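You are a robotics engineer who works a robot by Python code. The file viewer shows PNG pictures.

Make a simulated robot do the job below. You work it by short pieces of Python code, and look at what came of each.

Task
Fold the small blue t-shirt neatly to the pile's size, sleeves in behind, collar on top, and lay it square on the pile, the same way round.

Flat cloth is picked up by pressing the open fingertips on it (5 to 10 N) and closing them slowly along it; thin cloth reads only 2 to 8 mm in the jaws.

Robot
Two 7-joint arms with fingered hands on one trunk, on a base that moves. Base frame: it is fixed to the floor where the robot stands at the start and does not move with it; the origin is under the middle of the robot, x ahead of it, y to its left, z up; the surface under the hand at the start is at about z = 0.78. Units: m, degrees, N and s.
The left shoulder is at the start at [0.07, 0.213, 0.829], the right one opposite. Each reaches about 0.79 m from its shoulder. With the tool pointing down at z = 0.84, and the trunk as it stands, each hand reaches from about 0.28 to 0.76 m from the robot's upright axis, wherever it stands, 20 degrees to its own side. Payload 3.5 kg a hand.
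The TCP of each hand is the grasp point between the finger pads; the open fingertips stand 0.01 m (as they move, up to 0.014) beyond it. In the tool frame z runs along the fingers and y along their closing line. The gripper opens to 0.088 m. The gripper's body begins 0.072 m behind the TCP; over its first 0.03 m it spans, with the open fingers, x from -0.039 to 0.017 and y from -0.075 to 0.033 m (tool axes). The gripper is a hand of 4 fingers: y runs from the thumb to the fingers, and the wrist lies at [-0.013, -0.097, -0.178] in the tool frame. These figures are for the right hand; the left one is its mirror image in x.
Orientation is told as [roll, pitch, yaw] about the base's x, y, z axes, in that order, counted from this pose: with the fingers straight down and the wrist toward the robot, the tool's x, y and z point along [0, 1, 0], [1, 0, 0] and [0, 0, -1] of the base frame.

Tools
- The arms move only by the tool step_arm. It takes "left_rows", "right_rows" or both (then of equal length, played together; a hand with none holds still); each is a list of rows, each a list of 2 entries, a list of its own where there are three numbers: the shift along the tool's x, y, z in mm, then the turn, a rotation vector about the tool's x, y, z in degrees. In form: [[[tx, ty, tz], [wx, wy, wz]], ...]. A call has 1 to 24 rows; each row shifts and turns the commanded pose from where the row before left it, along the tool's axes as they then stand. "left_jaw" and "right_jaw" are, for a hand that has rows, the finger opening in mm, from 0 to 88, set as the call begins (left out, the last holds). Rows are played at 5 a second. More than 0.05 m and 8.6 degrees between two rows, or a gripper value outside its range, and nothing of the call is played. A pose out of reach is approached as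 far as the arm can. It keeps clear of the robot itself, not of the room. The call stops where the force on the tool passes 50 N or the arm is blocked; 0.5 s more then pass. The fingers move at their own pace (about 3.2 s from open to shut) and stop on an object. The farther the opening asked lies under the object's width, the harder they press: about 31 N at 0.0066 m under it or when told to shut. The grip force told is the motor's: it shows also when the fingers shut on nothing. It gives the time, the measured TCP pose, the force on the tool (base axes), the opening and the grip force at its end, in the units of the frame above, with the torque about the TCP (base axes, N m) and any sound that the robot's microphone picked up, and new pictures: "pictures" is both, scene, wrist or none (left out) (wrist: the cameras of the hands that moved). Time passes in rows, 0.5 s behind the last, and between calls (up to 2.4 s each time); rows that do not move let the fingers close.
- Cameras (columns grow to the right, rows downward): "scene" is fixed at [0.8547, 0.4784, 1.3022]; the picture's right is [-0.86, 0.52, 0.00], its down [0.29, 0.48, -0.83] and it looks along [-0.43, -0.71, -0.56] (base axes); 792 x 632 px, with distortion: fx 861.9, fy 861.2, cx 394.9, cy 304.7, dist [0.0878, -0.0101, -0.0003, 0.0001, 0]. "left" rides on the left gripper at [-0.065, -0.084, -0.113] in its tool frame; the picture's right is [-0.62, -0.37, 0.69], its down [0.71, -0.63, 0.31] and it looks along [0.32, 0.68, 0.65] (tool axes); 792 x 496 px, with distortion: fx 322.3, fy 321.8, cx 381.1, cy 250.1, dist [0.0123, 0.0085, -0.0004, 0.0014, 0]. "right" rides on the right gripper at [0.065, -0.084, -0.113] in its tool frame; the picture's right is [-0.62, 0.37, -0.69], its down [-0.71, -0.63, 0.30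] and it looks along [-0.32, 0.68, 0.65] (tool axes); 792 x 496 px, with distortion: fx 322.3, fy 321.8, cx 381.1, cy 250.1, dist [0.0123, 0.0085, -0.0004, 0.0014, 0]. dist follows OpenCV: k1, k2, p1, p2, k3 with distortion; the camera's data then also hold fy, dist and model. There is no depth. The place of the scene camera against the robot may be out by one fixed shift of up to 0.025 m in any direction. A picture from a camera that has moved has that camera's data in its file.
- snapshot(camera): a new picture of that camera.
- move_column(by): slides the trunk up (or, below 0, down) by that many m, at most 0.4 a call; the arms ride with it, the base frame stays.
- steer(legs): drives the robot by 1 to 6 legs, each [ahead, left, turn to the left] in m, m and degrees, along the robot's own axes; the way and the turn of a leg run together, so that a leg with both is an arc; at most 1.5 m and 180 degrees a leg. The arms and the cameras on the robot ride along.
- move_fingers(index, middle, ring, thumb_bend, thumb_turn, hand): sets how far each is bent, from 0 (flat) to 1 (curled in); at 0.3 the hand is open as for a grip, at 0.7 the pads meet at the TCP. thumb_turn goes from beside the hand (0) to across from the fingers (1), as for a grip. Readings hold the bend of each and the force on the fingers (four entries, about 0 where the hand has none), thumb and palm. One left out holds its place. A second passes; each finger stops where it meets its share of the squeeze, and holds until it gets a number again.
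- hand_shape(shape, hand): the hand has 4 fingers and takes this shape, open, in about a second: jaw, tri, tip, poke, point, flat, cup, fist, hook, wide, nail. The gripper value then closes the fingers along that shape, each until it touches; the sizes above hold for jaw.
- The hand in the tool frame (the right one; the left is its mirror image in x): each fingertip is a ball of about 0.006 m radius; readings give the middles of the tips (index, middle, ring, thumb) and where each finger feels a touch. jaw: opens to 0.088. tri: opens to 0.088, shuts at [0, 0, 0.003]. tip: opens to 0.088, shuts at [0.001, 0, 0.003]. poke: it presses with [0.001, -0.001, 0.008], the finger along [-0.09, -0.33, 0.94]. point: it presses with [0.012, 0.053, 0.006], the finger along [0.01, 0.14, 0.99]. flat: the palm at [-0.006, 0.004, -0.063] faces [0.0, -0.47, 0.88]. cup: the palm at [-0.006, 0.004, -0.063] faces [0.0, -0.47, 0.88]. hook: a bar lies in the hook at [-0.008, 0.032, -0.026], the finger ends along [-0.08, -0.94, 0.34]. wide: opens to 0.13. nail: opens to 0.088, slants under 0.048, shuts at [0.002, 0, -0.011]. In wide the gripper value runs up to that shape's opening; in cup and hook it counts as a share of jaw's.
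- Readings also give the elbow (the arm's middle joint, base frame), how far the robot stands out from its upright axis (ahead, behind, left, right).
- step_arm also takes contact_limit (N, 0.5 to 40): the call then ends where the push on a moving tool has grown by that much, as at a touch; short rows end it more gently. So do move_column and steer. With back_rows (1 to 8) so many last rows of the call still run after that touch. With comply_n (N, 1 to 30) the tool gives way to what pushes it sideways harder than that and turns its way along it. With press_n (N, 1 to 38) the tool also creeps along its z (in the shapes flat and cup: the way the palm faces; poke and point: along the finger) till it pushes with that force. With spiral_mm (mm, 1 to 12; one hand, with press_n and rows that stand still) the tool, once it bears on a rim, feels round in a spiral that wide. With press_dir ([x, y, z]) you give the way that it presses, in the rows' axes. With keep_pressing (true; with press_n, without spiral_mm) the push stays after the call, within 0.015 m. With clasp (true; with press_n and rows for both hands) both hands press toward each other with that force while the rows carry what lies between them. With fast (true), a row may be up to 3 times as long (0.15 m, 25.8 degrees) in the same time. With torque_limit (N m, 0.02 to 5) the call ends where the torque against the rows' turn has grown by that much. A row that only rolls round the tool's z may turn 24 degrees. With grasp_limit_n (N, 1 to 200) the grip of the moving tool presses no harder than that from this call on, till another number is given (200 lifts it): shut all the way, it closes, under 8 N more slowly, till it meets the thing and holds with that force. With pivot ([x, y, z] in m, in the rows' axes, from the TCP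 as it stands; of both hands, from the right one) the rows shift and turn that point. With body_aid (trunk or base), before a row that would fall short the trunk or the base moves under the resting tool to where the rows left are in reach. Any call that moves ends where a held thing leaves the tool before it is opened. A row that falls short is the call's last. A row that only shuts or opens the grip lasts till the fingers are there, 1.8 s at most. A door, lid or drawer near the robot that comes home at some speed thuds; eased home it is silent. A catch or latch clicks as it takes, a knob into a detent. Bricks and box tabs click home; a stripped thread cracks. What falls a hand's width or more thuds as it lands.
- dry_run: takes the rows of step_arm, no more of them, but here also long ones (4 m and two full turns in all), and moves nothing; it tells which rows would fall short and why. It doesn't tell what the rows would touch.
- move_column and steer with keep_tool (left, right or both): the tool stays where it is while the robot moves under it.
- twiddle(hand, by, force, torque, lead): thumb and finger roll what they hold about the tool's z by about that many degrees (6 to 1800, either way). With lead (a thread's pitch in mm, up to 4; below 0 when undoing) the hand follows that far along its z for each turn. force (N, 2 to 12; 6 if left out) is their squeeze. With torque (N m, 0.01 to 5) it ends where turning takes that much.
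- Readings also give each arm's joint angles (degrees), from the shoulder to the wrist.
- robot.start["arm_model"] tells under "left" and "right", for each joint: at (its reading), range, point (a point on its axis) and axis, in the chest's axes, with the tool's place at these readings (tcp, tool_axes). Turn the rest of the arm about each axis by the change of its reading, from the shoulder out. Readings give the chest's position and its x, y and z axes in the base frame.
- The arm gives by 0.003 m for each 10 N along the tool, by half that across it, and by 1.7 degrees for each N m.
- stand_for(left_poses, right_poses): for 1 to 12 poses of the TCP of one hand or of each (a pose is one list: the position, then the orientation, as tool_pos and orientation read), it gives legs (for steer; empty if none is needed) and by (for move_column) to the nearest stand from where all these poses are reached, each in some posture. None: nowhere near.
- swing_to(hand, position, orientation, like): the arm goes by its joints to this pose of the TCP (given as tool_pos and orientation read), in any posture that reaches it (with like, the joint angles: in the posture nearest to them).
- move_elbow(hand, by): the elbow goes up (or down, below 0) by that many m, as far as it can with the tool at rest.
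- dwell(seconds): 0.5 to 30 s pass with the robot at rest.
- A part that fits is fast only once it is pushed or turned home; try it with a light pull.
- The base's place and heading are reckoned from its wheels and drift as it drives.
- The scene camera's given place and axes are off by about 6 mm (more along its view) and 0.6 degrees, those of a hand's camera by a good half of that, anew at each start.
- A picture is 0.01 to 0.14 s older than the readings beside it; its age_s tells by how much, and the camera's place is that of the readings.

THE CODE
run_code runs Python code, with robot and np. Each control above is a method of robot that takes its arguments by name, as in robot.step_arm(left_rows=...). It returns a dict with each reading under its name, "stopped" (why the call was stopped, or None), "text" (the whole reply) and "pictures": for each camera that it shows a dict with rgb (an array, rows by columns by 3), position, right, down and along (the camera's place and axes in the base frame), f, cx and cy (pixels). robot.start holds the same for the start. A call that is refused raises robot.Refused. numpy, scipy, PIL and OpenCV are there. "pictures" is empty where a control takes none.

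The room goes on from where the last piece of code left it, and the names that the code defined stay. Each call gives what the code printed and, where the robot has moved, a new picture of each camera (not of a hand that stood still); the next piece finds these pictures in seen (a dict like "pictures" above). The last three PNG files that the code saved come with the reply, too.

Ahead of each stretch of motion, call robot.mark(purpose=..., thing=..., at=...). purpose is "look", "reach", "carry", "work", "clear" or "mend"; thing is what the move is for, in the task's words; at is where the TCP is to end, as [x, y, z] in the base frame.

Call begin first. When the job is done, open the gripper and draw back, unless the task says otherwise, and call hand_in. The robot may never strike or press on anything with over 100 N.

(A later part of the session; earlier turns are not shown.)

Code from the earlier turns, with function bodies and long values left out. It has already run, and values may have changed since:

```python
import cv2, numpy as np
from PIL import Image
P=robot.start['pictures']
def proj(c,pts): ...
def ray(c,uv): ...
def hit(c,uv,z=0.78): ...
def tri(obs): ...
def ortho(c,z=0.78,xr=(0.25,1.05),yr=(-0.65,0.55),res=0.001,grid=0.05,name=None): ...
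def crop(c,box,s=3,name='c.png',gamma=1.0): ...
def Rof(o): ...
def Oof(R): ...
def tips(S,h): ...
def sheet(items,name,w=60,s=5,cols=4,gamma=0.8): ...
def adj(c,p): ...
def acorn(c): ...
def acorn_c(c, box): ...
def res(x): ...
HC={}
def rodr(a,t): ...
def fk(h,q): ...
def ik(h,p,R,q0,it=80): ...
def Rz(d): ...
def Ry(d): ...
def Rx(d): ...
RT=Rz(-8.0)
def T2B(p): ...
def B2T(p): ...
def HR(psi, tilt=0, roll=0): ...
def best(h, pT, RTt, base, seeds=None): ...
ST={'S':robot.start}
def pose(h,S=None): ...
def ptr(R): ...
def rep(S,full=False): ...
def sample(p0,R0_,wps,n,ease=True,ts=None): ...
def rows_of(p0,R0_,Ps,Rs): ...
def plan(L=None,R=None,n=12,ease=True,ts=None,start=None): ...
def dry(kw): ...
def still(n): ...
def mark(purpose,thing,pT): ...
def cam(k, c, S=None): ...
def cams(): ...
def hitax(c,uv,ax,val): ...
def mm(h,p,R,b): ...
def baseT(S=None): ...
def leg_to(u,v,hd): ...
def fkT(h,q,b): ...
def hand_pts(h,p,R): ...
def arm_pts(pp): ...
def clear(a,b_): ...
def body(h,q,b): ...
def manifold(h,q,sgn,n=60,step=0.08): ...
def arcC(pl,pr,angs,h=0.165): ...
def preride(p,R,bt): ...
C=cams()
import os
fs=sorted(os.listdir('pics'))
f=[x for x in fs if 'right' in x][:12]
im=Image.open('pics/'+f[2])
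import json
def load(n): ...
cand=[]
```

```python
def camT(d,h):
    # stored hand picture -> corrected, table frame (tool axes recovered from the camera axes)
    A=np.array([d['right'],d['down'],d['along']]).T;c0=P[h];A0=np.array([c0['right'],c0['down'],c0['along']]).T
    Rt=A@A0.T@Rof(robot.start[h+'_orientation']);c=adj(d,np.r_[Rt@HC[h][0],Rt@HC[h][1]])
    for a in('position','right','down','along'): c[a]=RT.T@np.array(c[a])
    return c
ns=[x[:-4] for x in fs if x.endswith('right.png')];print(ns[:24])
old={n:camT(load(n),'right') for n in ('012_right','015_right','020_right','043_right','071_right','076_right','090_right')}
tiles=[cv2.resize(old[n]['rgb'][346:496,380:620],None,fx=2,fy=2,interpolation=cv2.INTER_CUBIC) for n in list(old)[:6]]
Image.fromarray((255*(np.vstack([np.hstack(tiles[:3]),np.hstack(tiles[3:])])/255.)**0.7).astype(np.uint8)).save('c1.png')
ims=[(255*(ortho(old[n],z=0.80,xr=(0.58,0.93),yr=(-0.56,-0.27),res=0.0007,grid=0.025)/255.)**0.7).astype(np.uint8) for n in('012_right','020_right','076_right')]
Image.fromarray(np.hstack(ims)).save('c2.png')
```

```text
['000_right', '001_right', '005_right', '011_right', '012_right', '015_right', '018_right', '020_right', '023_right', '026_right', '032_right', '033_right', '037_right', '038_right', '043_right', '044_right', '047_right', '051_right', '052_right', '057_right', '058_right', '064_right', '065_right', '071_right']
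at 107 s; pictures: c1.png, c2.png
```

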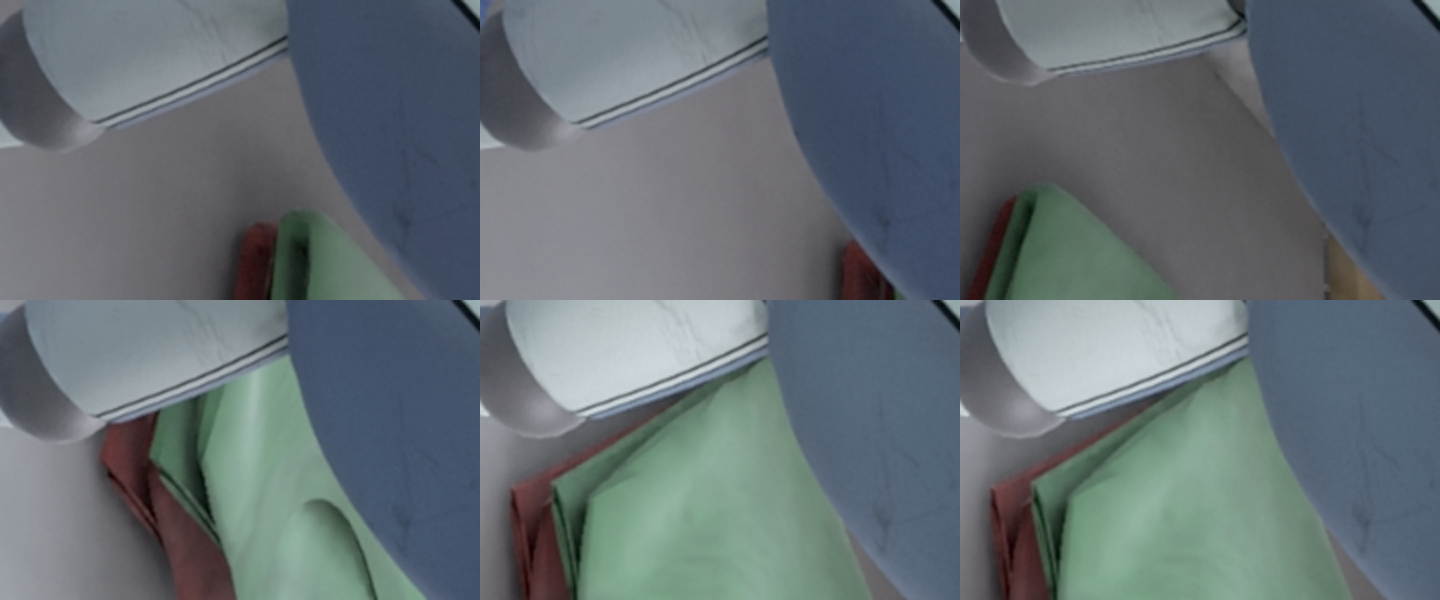

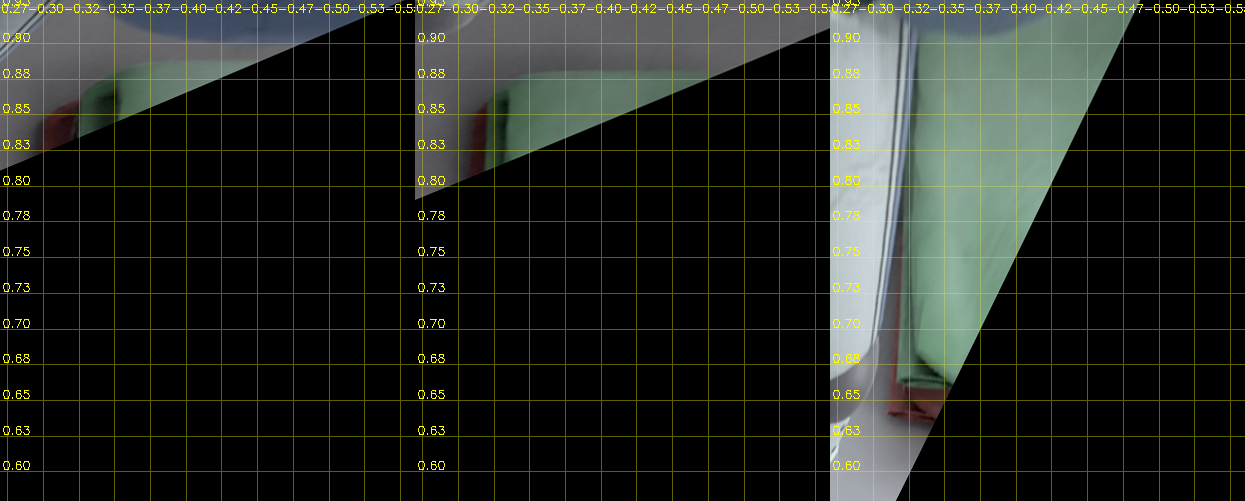

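```python
def on_plane(c1,uvs,c2,a,b_):
    d=ray(c2,[a,b_]);n=np.cross(d[0],d[1]);p2=np.array(c2['position']);p1=np.array(c1['position']);r=ray(c1,uvs)
    return p1+r*(((p2-p1)@n)/(r@n))[:,None]
cr_=[(400+x/4,400+y/4) for x,y in((280,275),(400,235),(520,170),(650,145),(780,165),(880,175))]
print(on_plane(C['scene'],cr_,C['right'],(220+560/5,120+240/5),(220+740/5,120+620/5)))
print('near peak',tri([(C['scene'],(400+985/4,400+228/4)),(C['right'],(220+510/5,120+120/5))]))
print('far peak',tri([(C['scene'],(400+240/4,400+310/4)),(C['left'],(370+300/6,140+310/6))]))
print('ridge2',tri([(C['scene'],(400+330/4,400+115/4)),(C['left'],(370+340/6,140+465/6))]))
```

```text
[[0.5529 0.187  0.8183]
 [0.5285 0.1888 0.8214]
 [0.5017 0.1866 0.8266]
 [0.4762 0.1916 0.8285]
 [0.4548 0.2039 0.8265]
 [0.438  0.2125 0.8254]]
near peak (array([0.4228, 0.2277, 0.8217]), [0.0020236117307132592, 0.002023611730713345])
far peak (array([0.5642, 0.1844, 0.8111]), [0.004093549123134821, 0.004093549123134593])
ridge2 (array([0.5252, 0.1422, 0.8109]), [0.006111603010783333, 0.006111603010783414])
at 107 s; pictures: none, as the robot has not moved
```

```python
WL=[((0.45,0.11,0.88),HR(64,14)),((0.488,0.186,0.855),HR(70,10)),((0.488,0.188,0.814),HR(70,8))]
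WR=[((0.575,-0.012,0.868),HR(106,20)),((0.574,-0.016,0.855),HR(104,20)),((0.572,-0.018,0.845),HR(102,20))]
ts=[0,0.42,0.76,1]
kw=plan(L=WL,R=WR,n=12,ts=ts)
Pl,Rl_=sample(*pose('left'),WL,12,ts=ts);Pr,Rr_=sample(*pose('right'),WR,12,ts=ts)
cl_=[float(round(clear(hand_pts('left',Pl[i],Rl_[i]),hand_pts('right',Pr[i],Rr_[i])),3)) for i in range(12)];print(cl_)
r=dry(kw);r2=dry(plan(L=WL+[((0.488,0.265,0.815),HR(70,10))],n=16))
if 'every row' in r['text'] and 'every row' in r2['text'] and min(cl_)>0.02:
    mark('reach','hem half of the blue t-shirt',(0.488,0.188,0.814))
    rep(robot.step_arm(**kw))
    C=cams();crop(C['scene'],(330,300,680,600),3,'c1.png',1.1)
```

```text
[0.073, 0.071, 0.074, 0.084, 0.074, 0.062, 0.054, 0.049, 0.047, 0.045, 0.043, 0.043]
DRY: every row is in reach
left fingertips at the last pose, as now bent (base frame): [[0.526, 0.141, 0.815], [0.513, 0.147, 0.815], [0.501, 0.154, 0.818], [0.496, 0.097, 0.808]]
right fingertips at the last pose, as now bent (base frame): [[0.557, -0.074, 0.851], [0.572, -0.072, 0.851], [0.585, -0.071, 0.854], [0.566, -0.121, 0.833]]
DRY: every row is in reach
left fingertips at the last pose, as now bent (base frame): [[0.536, 0.217, 0.817], [0.524, 0.223, 0.816], [0.511, 0.23, 0.819], [0.507, 0.173, 0.808]]
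t 110.0 stopped None base [0.0578, -0.353, 40.4] chest z 1.2051
  left T [0.488  0.1879 0.8139] psi/tilt/roll [70.2  8.1 -0.2] F [-0.5 -0.2  0.3] open 0.0396 grip 0.0 ff [0.0, 0.0, 0.1, 0.0, 0.0, 0.0] q [ 63.   7. 102.  53.  37.  61. -59.]
  right T [ 0.5716 -0.0185  0.8451] psi/tilt/roll [101.9  20.1   0.2] F [-0.1  0.1 -0.1] open 0.0389 grip 0.0 ff [0.0, 0.0, 0.1, 0.0, 0.0, 0.0] q [ 85.  45.  53.  90.  -7.  -6. -98.]
at 110 s; pictures: scene, right, left, c1.png
```

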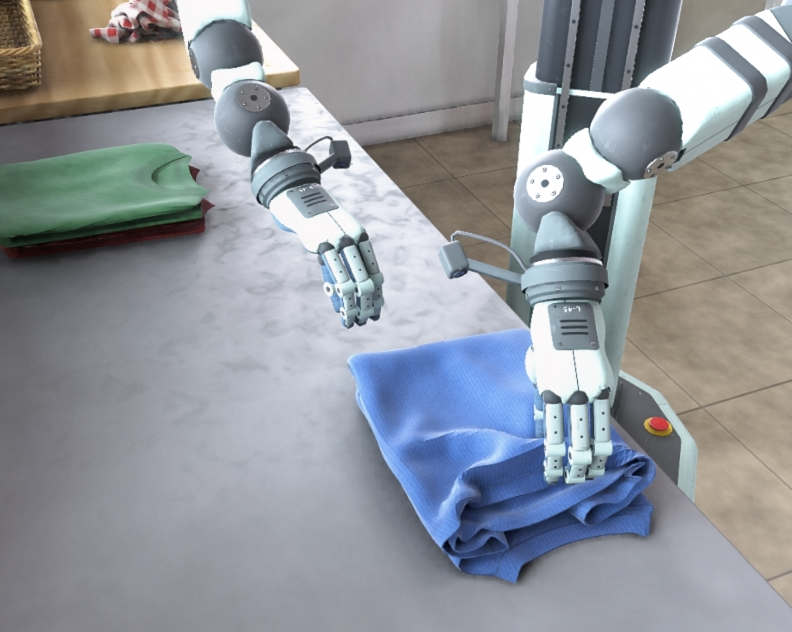

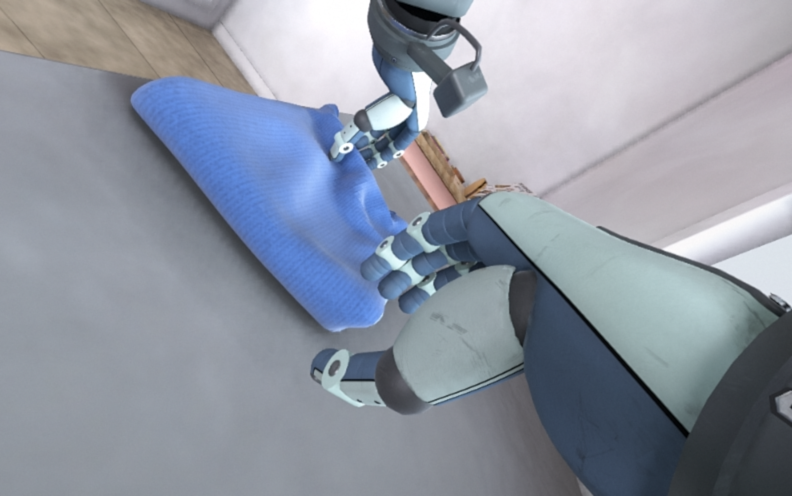

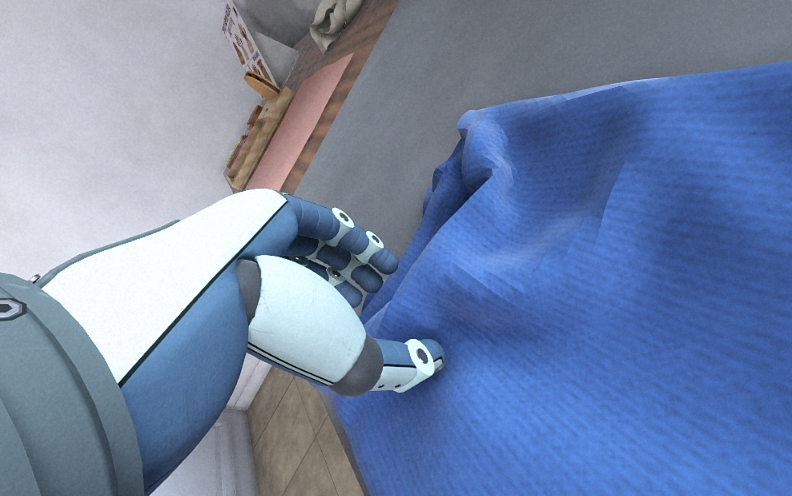

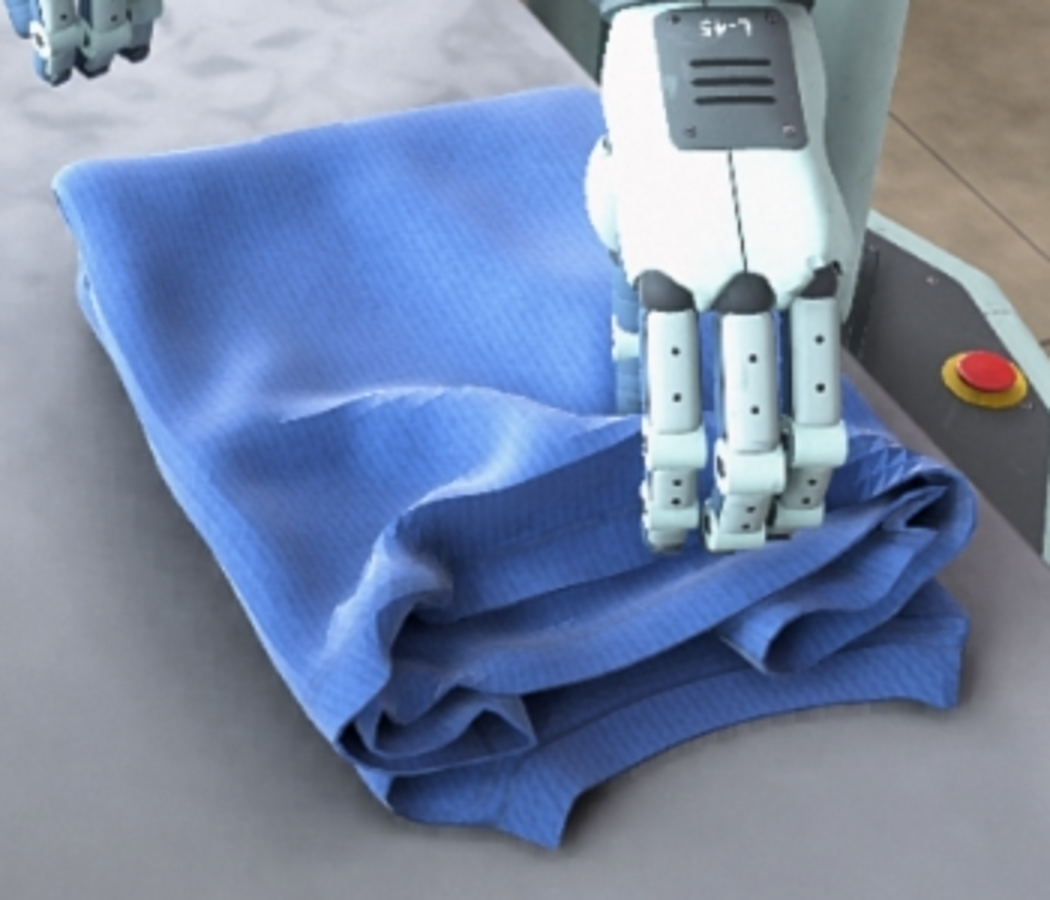

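```python
rep(robot.step_arm(**plan(L=[((0.488,0.188,0.809),HR(70,6))],n=8),left_jaw=0))
mark('work','hem half of the blue t-shirt',(0.49,0.235,0.815))
rep(robot.step_arm(**plan(L=[((0.489,0.205,0.816),HR(70,6)),((0.49,0.235,0.816),HR(70,8))],n=8)))
C=cams();crop(C['scene'],(330,300,680,600),3,'c1.png',1.1)
ims=[ortho(C['scene'],z=0.797,xr=(0.36,0.66),yr=(-0.05,0.31),res=0.0006,grid=0.025),ortho(C['right'],z=0.792,xr=(0.36,0.66),yr=(-0.05,0.31),res=0.0006,grid=0.025)]
Image.fromarray(np.hstack(ims)).save('c2.png')
```

```text
t 112.9 stopped None base [0.0578, -0.353, 40.4] chest z 1.2051
  left T [0.4869 0.1894 0.8089] psi/tilt/roll [69.6  6.1  0.2] F [-0.5 -0.7  0.4] open 0.0 grip 31.0 ff [0.0, 0.0, 0.1, 0.1, 0.1, 0.0] q [ 63.   6. 103.  51.  38.  58. -60.]
  right T [ 0.5717 -0.0184  0.8452] psi/tilt/roll [101.9  20.1   0.2] F [-0.   0.1  0.1] open 0.0389 grip 0.1 ff [0.0, 0.0, 0.0, 0.0, 0.0, 0.1] q [ 85.  45.  53.  90.  -7.  -6. -98.]
t 115.0 stopped None base [0.0578, -0.353, 40.4] chest z 1.2051
  left T [0.4903 0.2353 0.8162] psi/tilt/roll [70.1  7.7  0.1] F [-0.5 -0.5  0.2] open 0.0 grip 31.3 ff [0.0, 0.1, 0.0, 0.1, 0.0, 0.0] q [ 66.   5. 100.  39.  33.  50. -65.]
  right T [ 0.5717 -0.0185  0.8452] psi/tilt/roll [101.9  20.1   0.2] F [ 0.1  0.  -0.1] open 0.0389 grip 0.0 ff [0.1, 0.1, 0.1, 0.0, 0.1, 0.1] q [ 85.  45.  53.  90.  -7.  -6. -98.]
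at 116 s; pictures: scene, left, c1.png, c2.png
```

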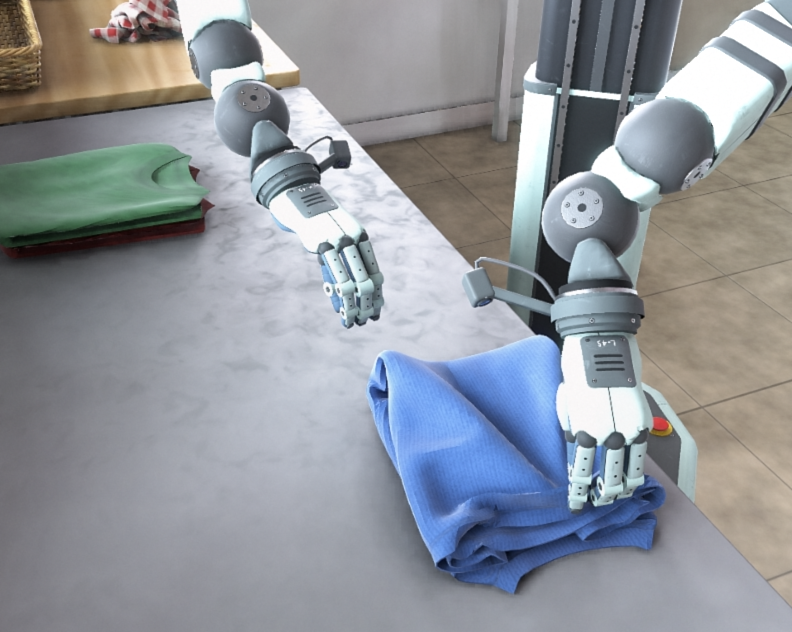

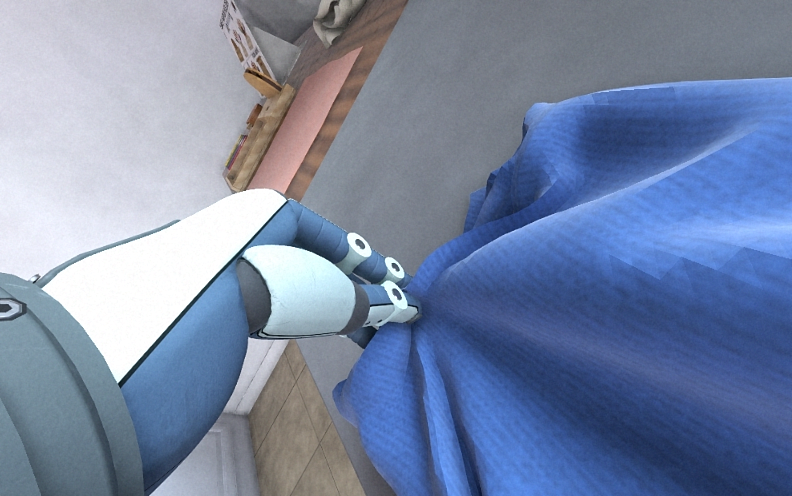

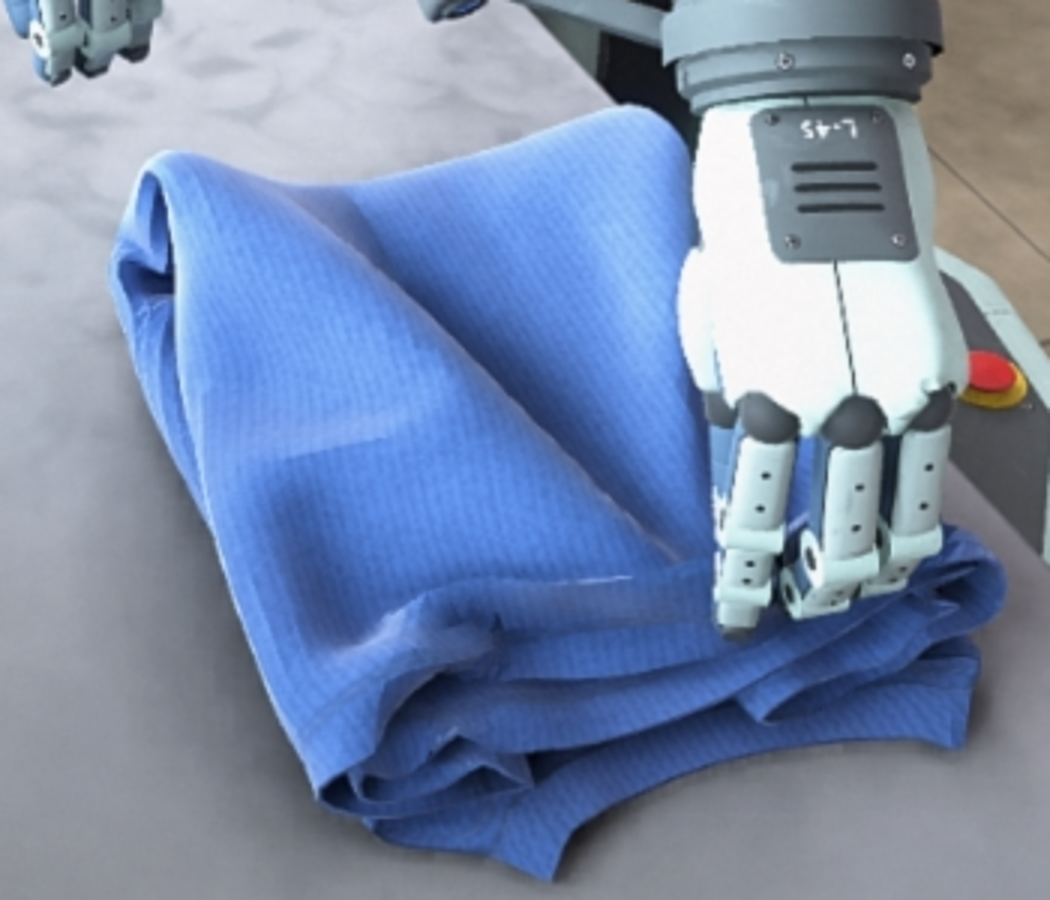

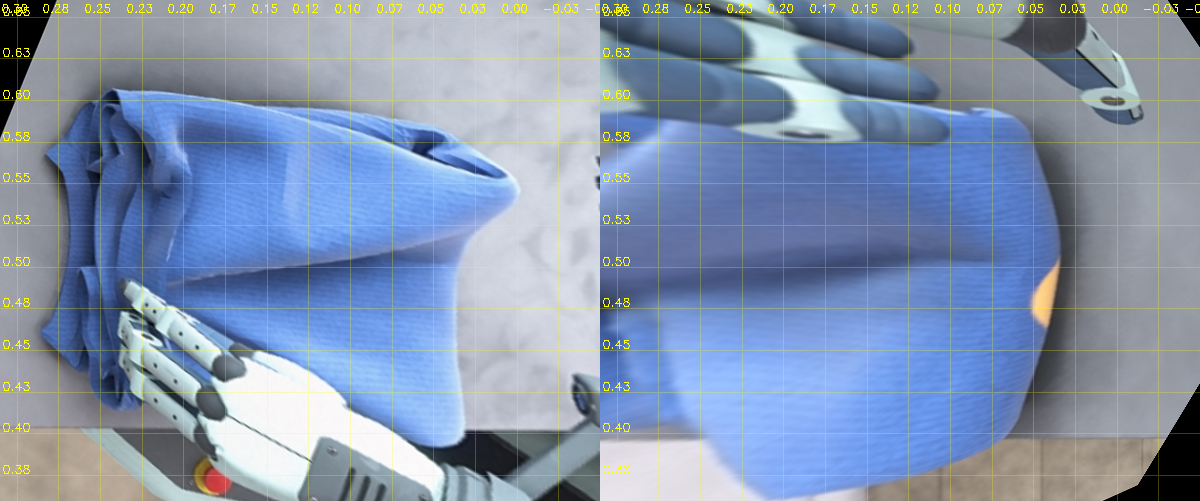

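```python
mark('clear','hem half of the blue t-shirt',(0.47,0.2,0.87))
rep(robot.step_arm(**plan(L=[((0.49,0.224,0.816),HR(70,8))],n=3)))
rep(robot.step_arm(**plan(L=[((0.49,0.224,0.818),HR(70,8)),((0.488,0.22,0.85),HR(69,9)),((0.46,0.13,0.885),HR(64,14)),((0.436,0.02,0.868),HR(60,20))],n=17,ts=[0,0.25,0.42,0.7,1]),left_jaw=38))
C=cams();crop(C['scene'],(330,300,680,600),3,'c1.png',1.1)
ims=[ortho(C[k],z=z,xr=(0.36,0.66),yr=(-0.02,0.31),res=0.0007,grid=0.025) for k,z in(('scene',0.797),('left',0.789),('right',0.793))]
Image.fromarray(np.hstack(ims)).save('c2.png')
```

```text
t 118.0 stopped None base [0.0578, -0.353, 40.4] chest z 1.2051
  left T [0.4901 0.2244 0.8157] psi/tilt/roll [70.2  8.1 -0.3] F [-0.4  0.   0.2] open 0.0 grip 31.0 ff [0.1, 0.0, 0.0, 0.1, 0.0, 0.0] q [ 66.   6. 100.  44.  34.  53. -63.]
  right T [ 0.5718 -0.0185  0.8452] psi/tilt/roll [101.9  20.1   0.2] F [ 0.1  0.2 -0.1] open 0.0389 grip 0.0 ff [0.1, 0.1, 0.0, 0.1, 0.0, 0.0] q [ 85.  45.  53.  90.  -7.  -6. -98.]
t 122.6 stopped None base [0.0578, -0.353, 40.4] chest z 1.2046
  left T [0.4353 0.0189 0.8685] psi/tilt/roll [59.8 19.8  0.3] F [-0.8 -0.1  0. ] open 0.0384 grip 0.1 ff [0.0, 0.0, 0.0, 0.0, 0.1, 0.0] q [ 47.  11. 109. 100.  57. 100. -44.]
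  right T [ 0.5717 -0.0185  0.8452] psi/tilt/roll [101.9  20.1   0.2] F [0.2 0.3 0.1] open 0.0389 grip 0.1 ff [0.1, 0.0, 0.0, 0.0, 0.0, 0.0] q [ 85.  45.  53.  90.  -7.  -6. -98.]
at 123 s; pictures: scene, left, c1.png, c2.png
```

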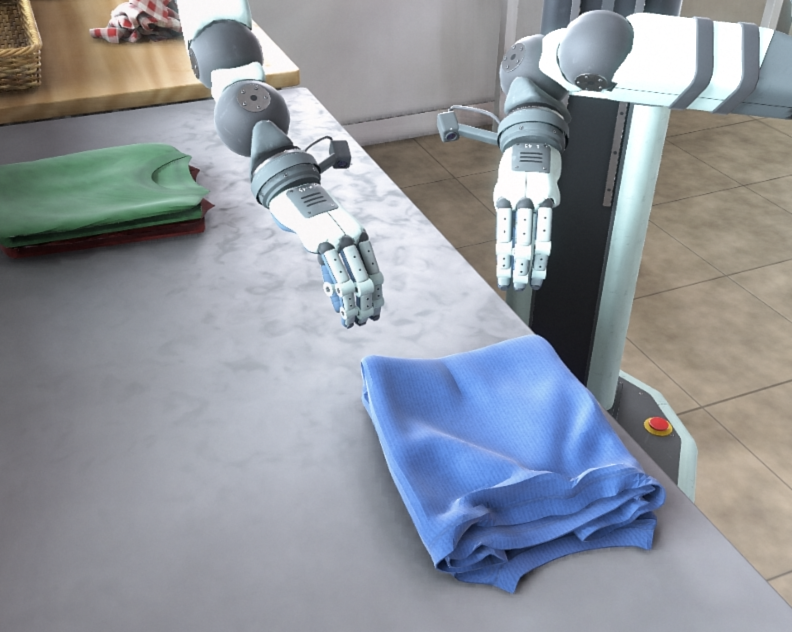

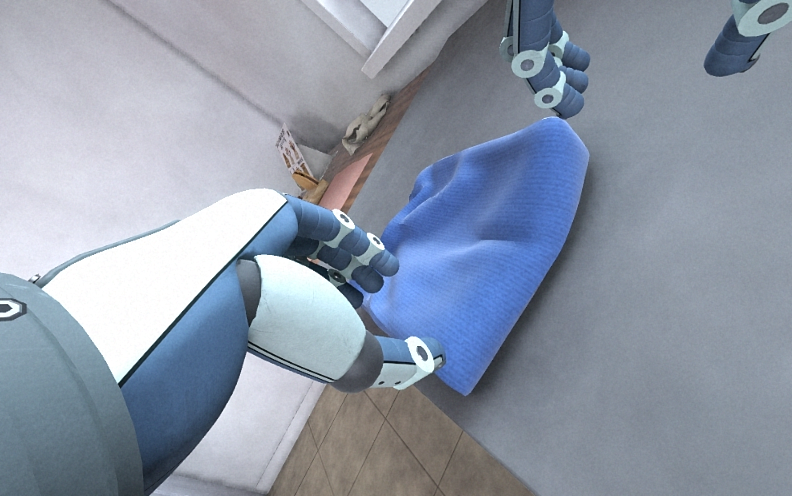

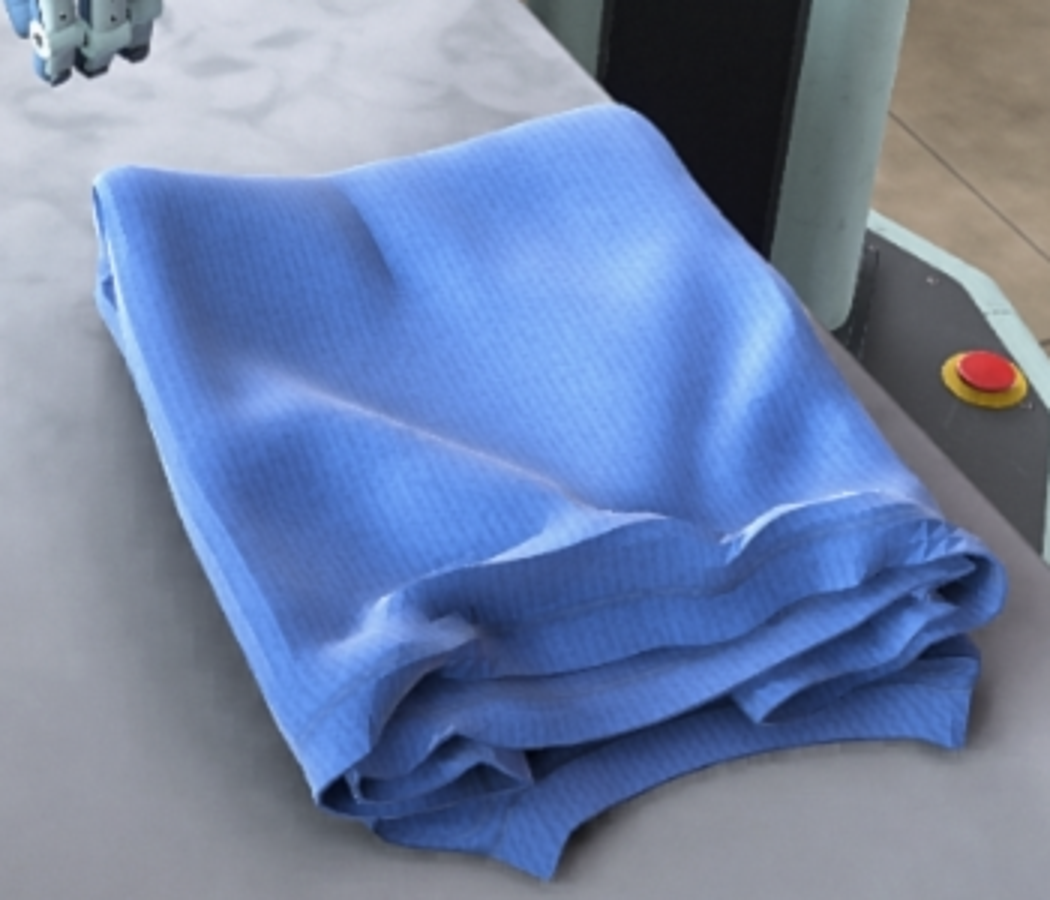

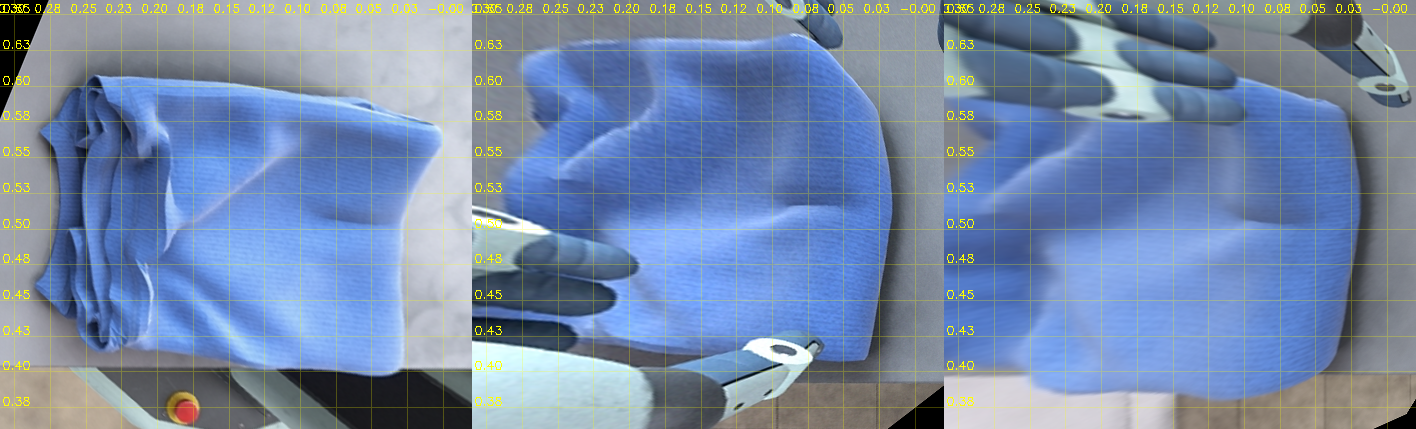

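```python
print('far corner',tri([(C['scene'],(364,358)),(C['left'],(557,119))]),'near',tri([(C['scene'],(540,337)),(C['left'],(466,392))]))
DL=np.array([0.4275,0.032]);DR=np.array([0.5635,0.0235])
WL=[((DL[0],DL[1],0.83),HR(62,13)),((DL[0],DL[1],0.795),HR(62,12))];WR=[((DR[0],DR[1],0.836),HR(111,13)),((DR[0],DR[1],0.799),HR(112,12))]
kw=plan(L=WL,R=WR,n=9,ts=[0,0.55,1]);r=dry(kw)
print(clear(hand_pts('left',np.array(WL[-1][0]),WL[-1][1]),hand_pts('right',np.array(WR[-1][0]),WR[-1][1])))
if 'every row' in r['text']:
    mark('reach','folded blue t-shirt',(DL[0],DL[1],0.792))
    rep(robot.step_arm(**kw,left_jaw=34,right_jaw=34))
    rep(robot.step_arm(left_rows=still(6),right_rows=still(6),press_n=6.5))
    C=cams();crop(C['scene'],(330,280,680,600),3,'c1.png',1.1)
```

```text
far corner (array([0.5821, 0.0306, 0.8226]), [0.0037989221319985147, 0.0037989221319984848]) near (array([0.4055, 0.0345, 0.7947]), [0.006044084645306368, 0.0060440846453062875])
DRY: every row is in reach
left fingertips at the last pose, as now bent (base frame): [[0.447, -0.01, 0.797], [0.436, -0.002, 0.797], [0.424, 0.006, 0.8], [0.414, -0.047, 0.786]]
right fingertips at the last pose, as now bent (base frame): [[0.551, -0.032, 0.801], [0.565, -0.027, 0.801], [0.578, -0.024, 0.804], [0.568, -0.079, 0.79]]
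0.059827751166312136
t 124.9 stopped None base [0.0578, -0.353, 40.4] chest z 1.2047
  left T [0.427  0.0328 0.7954] psi/tilt/roll [62.2 12.4  0. ] F [-0.6 -0.2  1. ] open 0.0359 grip 0.2 ff [0.0, 0.0, 0.0, 0.1, 0.1, 0.1] q [ 52.  13.  97.  90.  51.  86. -38.]
  right T [0.564  0.0244 0.7992] psi/tilt/roll [111.9  12.2  -0.3] F [0.3 0.2 0.9] open 0.0347 grip 0.0 ff [0.1, 0.0, 0.0, 0.1, 0.0, 0.0] q [ 82.  29.  51.  68.  -3. -18. -96.]
t 126.8 stopped None base [0.0578, -0.353, 40.4] chest z 1.2047
  left T [0.4279 0.0333 0.7931] psi/tilt/roll [62.2 12.4 -0.1] F [-1.6 -0.7  7.2] open 0.0331 grip 0.1 ff [0.0, 0.1, 0.0, 0.0, 5.4, 0.0] q [ 52.  13.  96.  89.  50.  85. -37.]
  right T [0.5636 0.025  0.7972] psi/tilt/roll [112.3  11.9  -0.2] F [ 0.5 -0.8  5.3] open 0.0338 grip 0.1 ff [0.0, 0.0, 0.0, 0.1, 3.5, 0.0] q [ 81.  28.  51.  67.  -2. -20. -96.]
at 127 s; pictures: scene, right, left, c1.png
```

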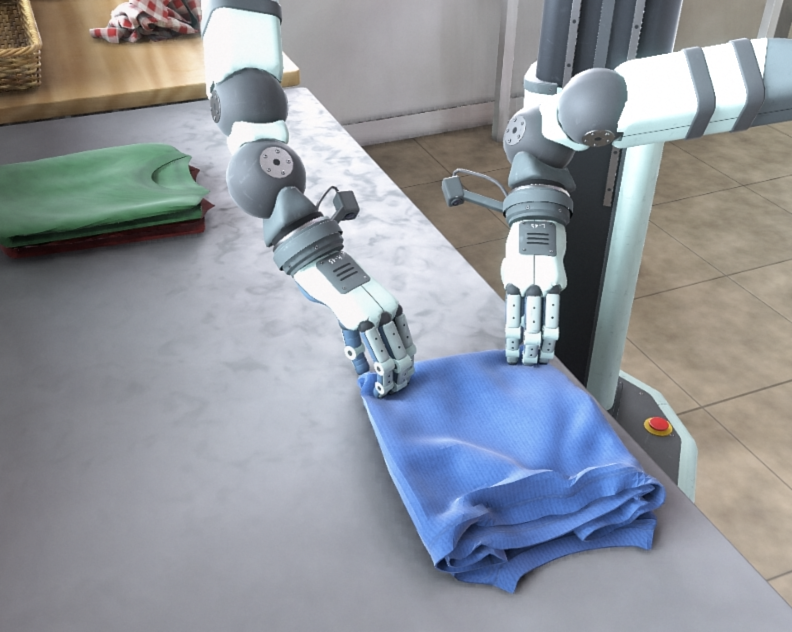

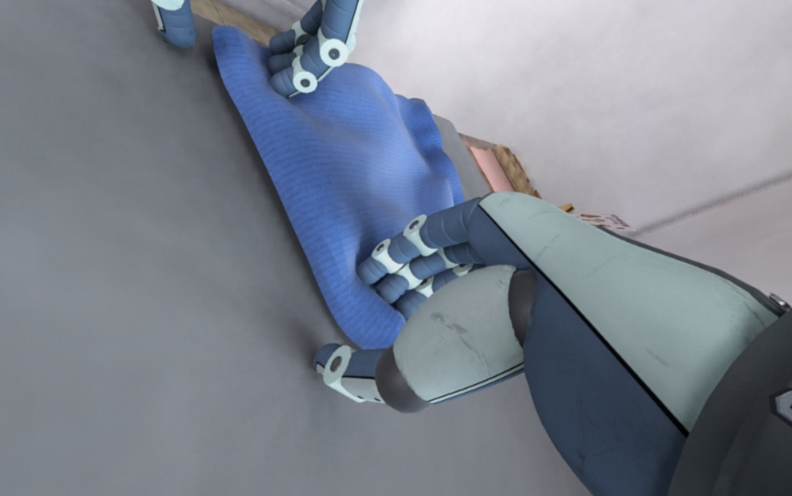

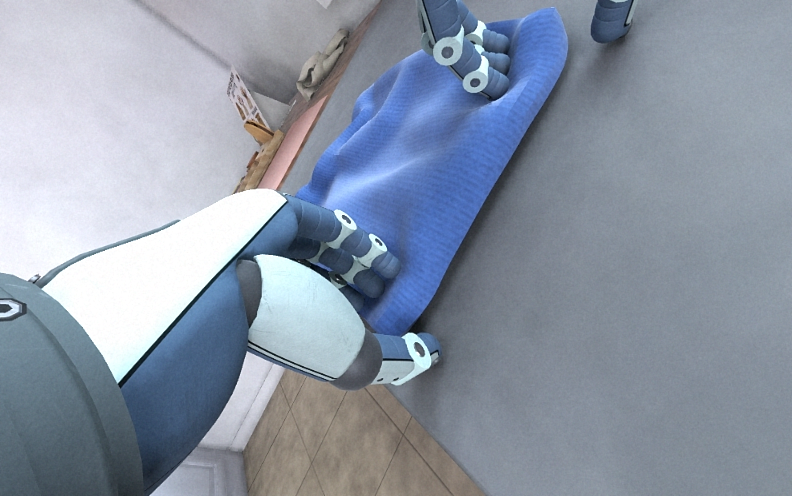

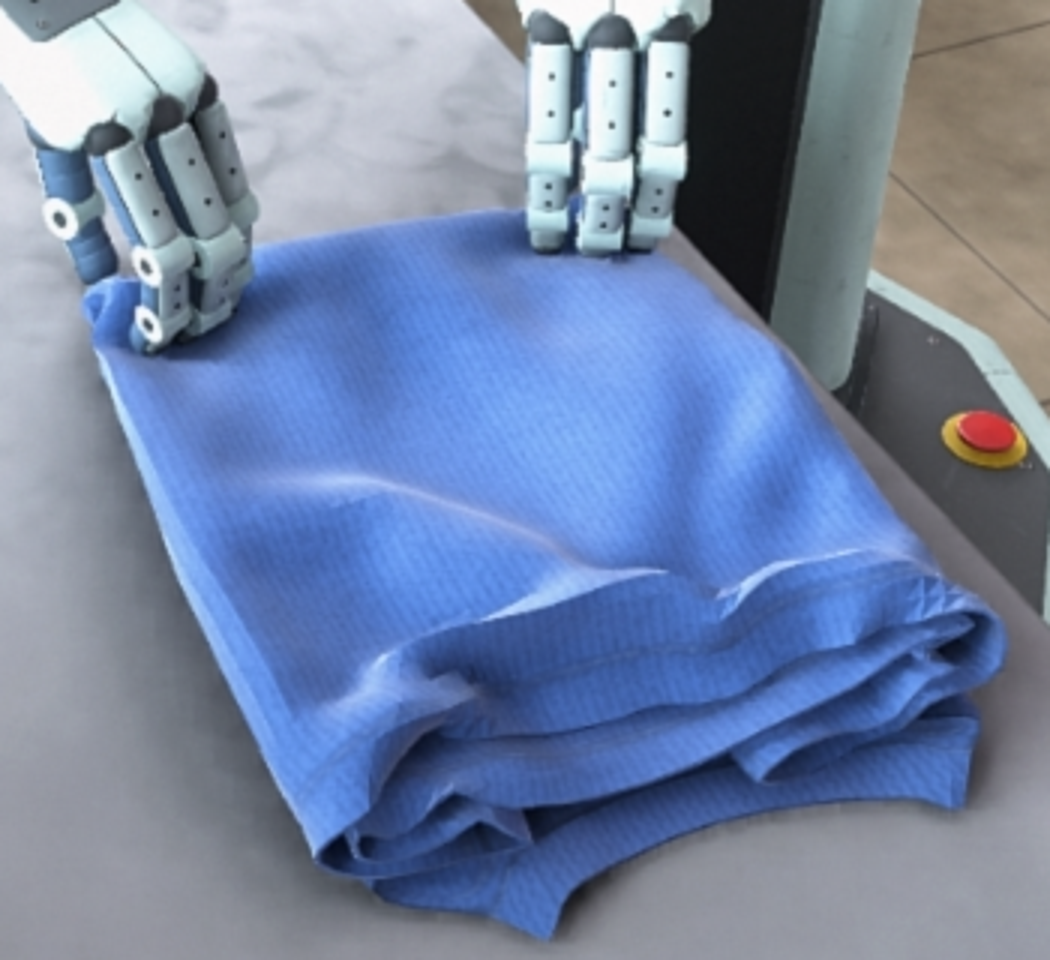

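```python
rows=[[[0,2.3,0.45],[0,0,0]]]*7+still(2)
rep(robot.step_arm(left_rows=rows,right_rows=rows,press_n=6,left_jaw=0,right_jaw=0))
print(ST['S']['left_fingertips'],ST['S']['right_fingertips'])
pl,Rl=pose('left');pr,Rr=pose('right')
mark('carry','folded blue t-shirt',(0.86,-0.35,0.84))
rep(robot.step_arm(**plan(L=[(pl+[0,0.012,0.06],Rl)],R=[(pr+[0,0.012,0.06],Rr)],n=7)))
C=cams();crop(C['scene'],(330,260,680,600),3,'c1.png',1.1)
```

```text
t 129.2 stopped None base [0.0578, -0.3531, 40.4] chest z 1.2047
  left T [0.435  0.0471 0.7955] psi/tilt/roll [62.2 12.5 -0.1] F [-1.1 -1.4  5.2] open 0.0 grip 30.9 ff [0.1, 0.1, 0.0, 0.0, 0.1, 0.1] q [ 55.  13.  94.  87.  49.  82. -38.]
  right T [0.556  0.0409 0.7992] psi/tilt/roll [112.4  12.2  -0.2] F [-0.8  0.4  6.7] open 0.0 grip 30.8 ff [0.0, 0.0, 0.0, 0.1, 0.0, 0.0] q [ 81.  25.  51.  64.  -2. -20. -95.]
[[-0.0048, 0.0023, 0.0033], [0.0089, 0.0032, 0.0037], [0.0234, -0.0022, 0.0006], [-0.0008, -0.0102, 0.0035]] [[0.0043, 0.0042, 0.0037], [-0.0058, 0.0034, 0.0028], [-0.0245, -0.0003, 0.0008], [0.0018, -0.0093, 0.0031]]
t 131.9 stopped None base [0.0578, -0.353, 40.4] chest z 1.2045
  left T [0.4354 0.0603 0.8525] psi/tilt/roll [62.2 12.4  0.1] F [-0.5 -0.3  0. ] open 0.0 grip 30.2 ff [0.0, 0.1, 0.0, 0.1, 0.1, 0.0] q [ 47.  13. 116.  93.  62.  91. -45.]
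  right T [0.558  0.0521 0.8549] psi/tilt/roll [112.3  11.8  -0.1] F [-0.   0.1 -0.4] open 0.0 grip 30.7 ff [0.0, 0.1, 0.0, 0.0, 0.1, 0.0] q [ 90.  27.  51.  71.   2. -19. -92.]
at 132 s; pictures: scene, right, left, c1.png
```

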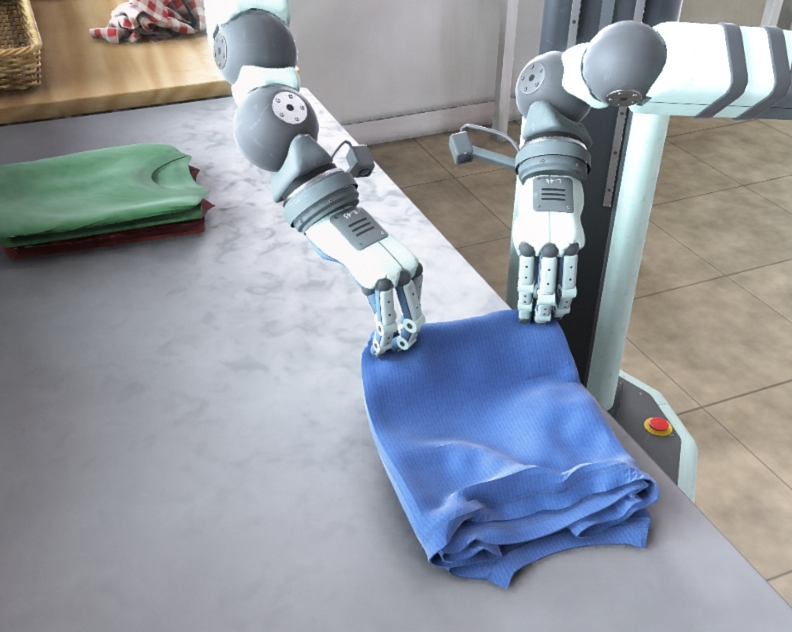

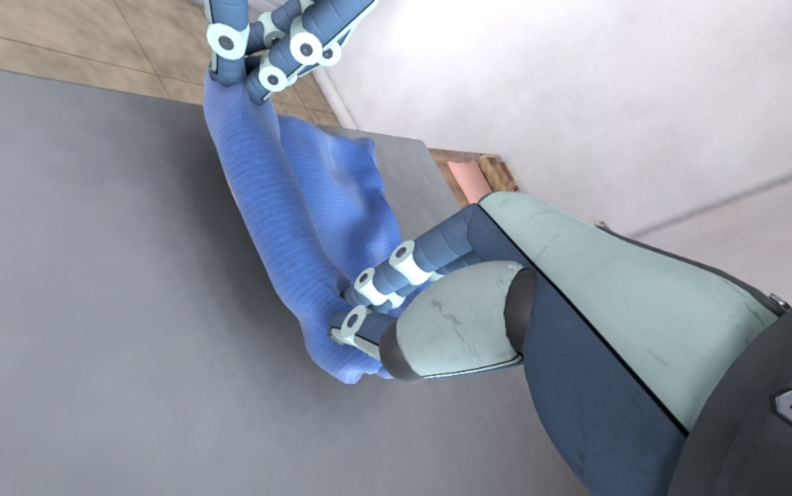

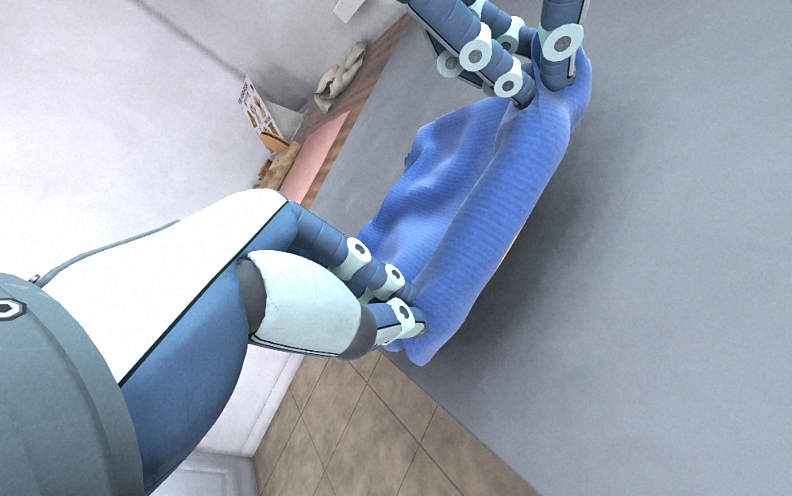

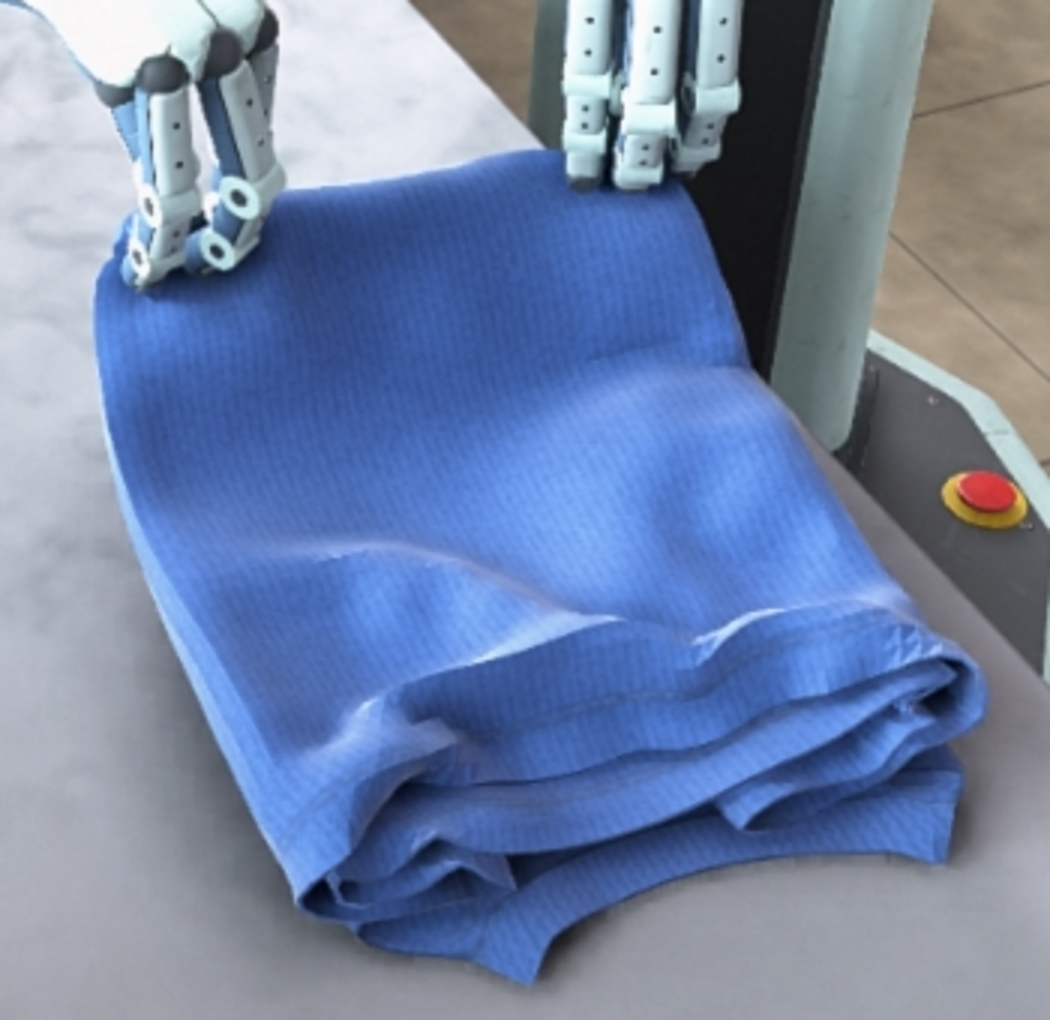

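```python
pl,Rl=pose('left');pr,Rr=pose('right')
mid0=(pl+pr)/2;dl=pl-mid0;dr=pr-mid0
dl=dl*(1+0.003/0.123);dr=dr*(1+0.003/0.123)
def pair(mid,ang,tl):
    Q=Rz(ang);return (np.array(mid)+Q@dl,HR(62.2+ang,tl)),(np.array(mid)+Q@dr,HR(112.3+ang,tl))
W=[pair((0.50,0.09,0.93),0,12),pair((0.505,0.11,1.03),-3,12),pair((0.515,0.09,1.125),-16,12)]
kw=plan(L=[w[0] for w in W],R=[w[1] for w in W],n=16);r=dry(kw)
if 'every row' in r['text']:
    rep(robot.step_arm(**kw))
    C=cams();crop(C['scene'],(330,100,730,560),2,'c1.png',0.9)
```

```text
DRY: every row is in reach
left fingertips at the last pose, as now bent (base frame): [[0.473, 0.046, 1.12], [0.465, 0.057, 1.12], [0.451, 0.065, 1.123], [0.461, 0.042, 1.118]]
right fingertips at the last pose, as now bent (base frame): [[0.572, -0.007, 1.124], [0.583, -0.008, 1.125], [0.6, -0.014, 1.126], [0.574, -0.02, 1.122]]
t 135.9 stopped None base [0.0578, -0.353, 40.4] chest z 1.2056
  left T [0.4557 0.1125 1.1238] psi/tilt/roll [46.1 11.6 -0.2] F [-0.5 -0.3 -0.2] open 0.0 grip 30.6 ff [0.0, 0.0, 0.0, 0.0, 0.0, 0.0] q [  54.    1.  146.  105.  -19.  108. -166.]
  right T [0.5739 0.0679 1.1264] psi/tilt/roll [96.2 12.1 -0.1] F [-0.1  0.5 -0.6] open 0.0 grip 30.9 ff [0.1, 0.0, 0.1, 0.1, 0.0, 0.0] q [123.  31.  60.  84.  28. -18. -68.]
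at 137 s; pictures: scene, right, left, c1.png
```

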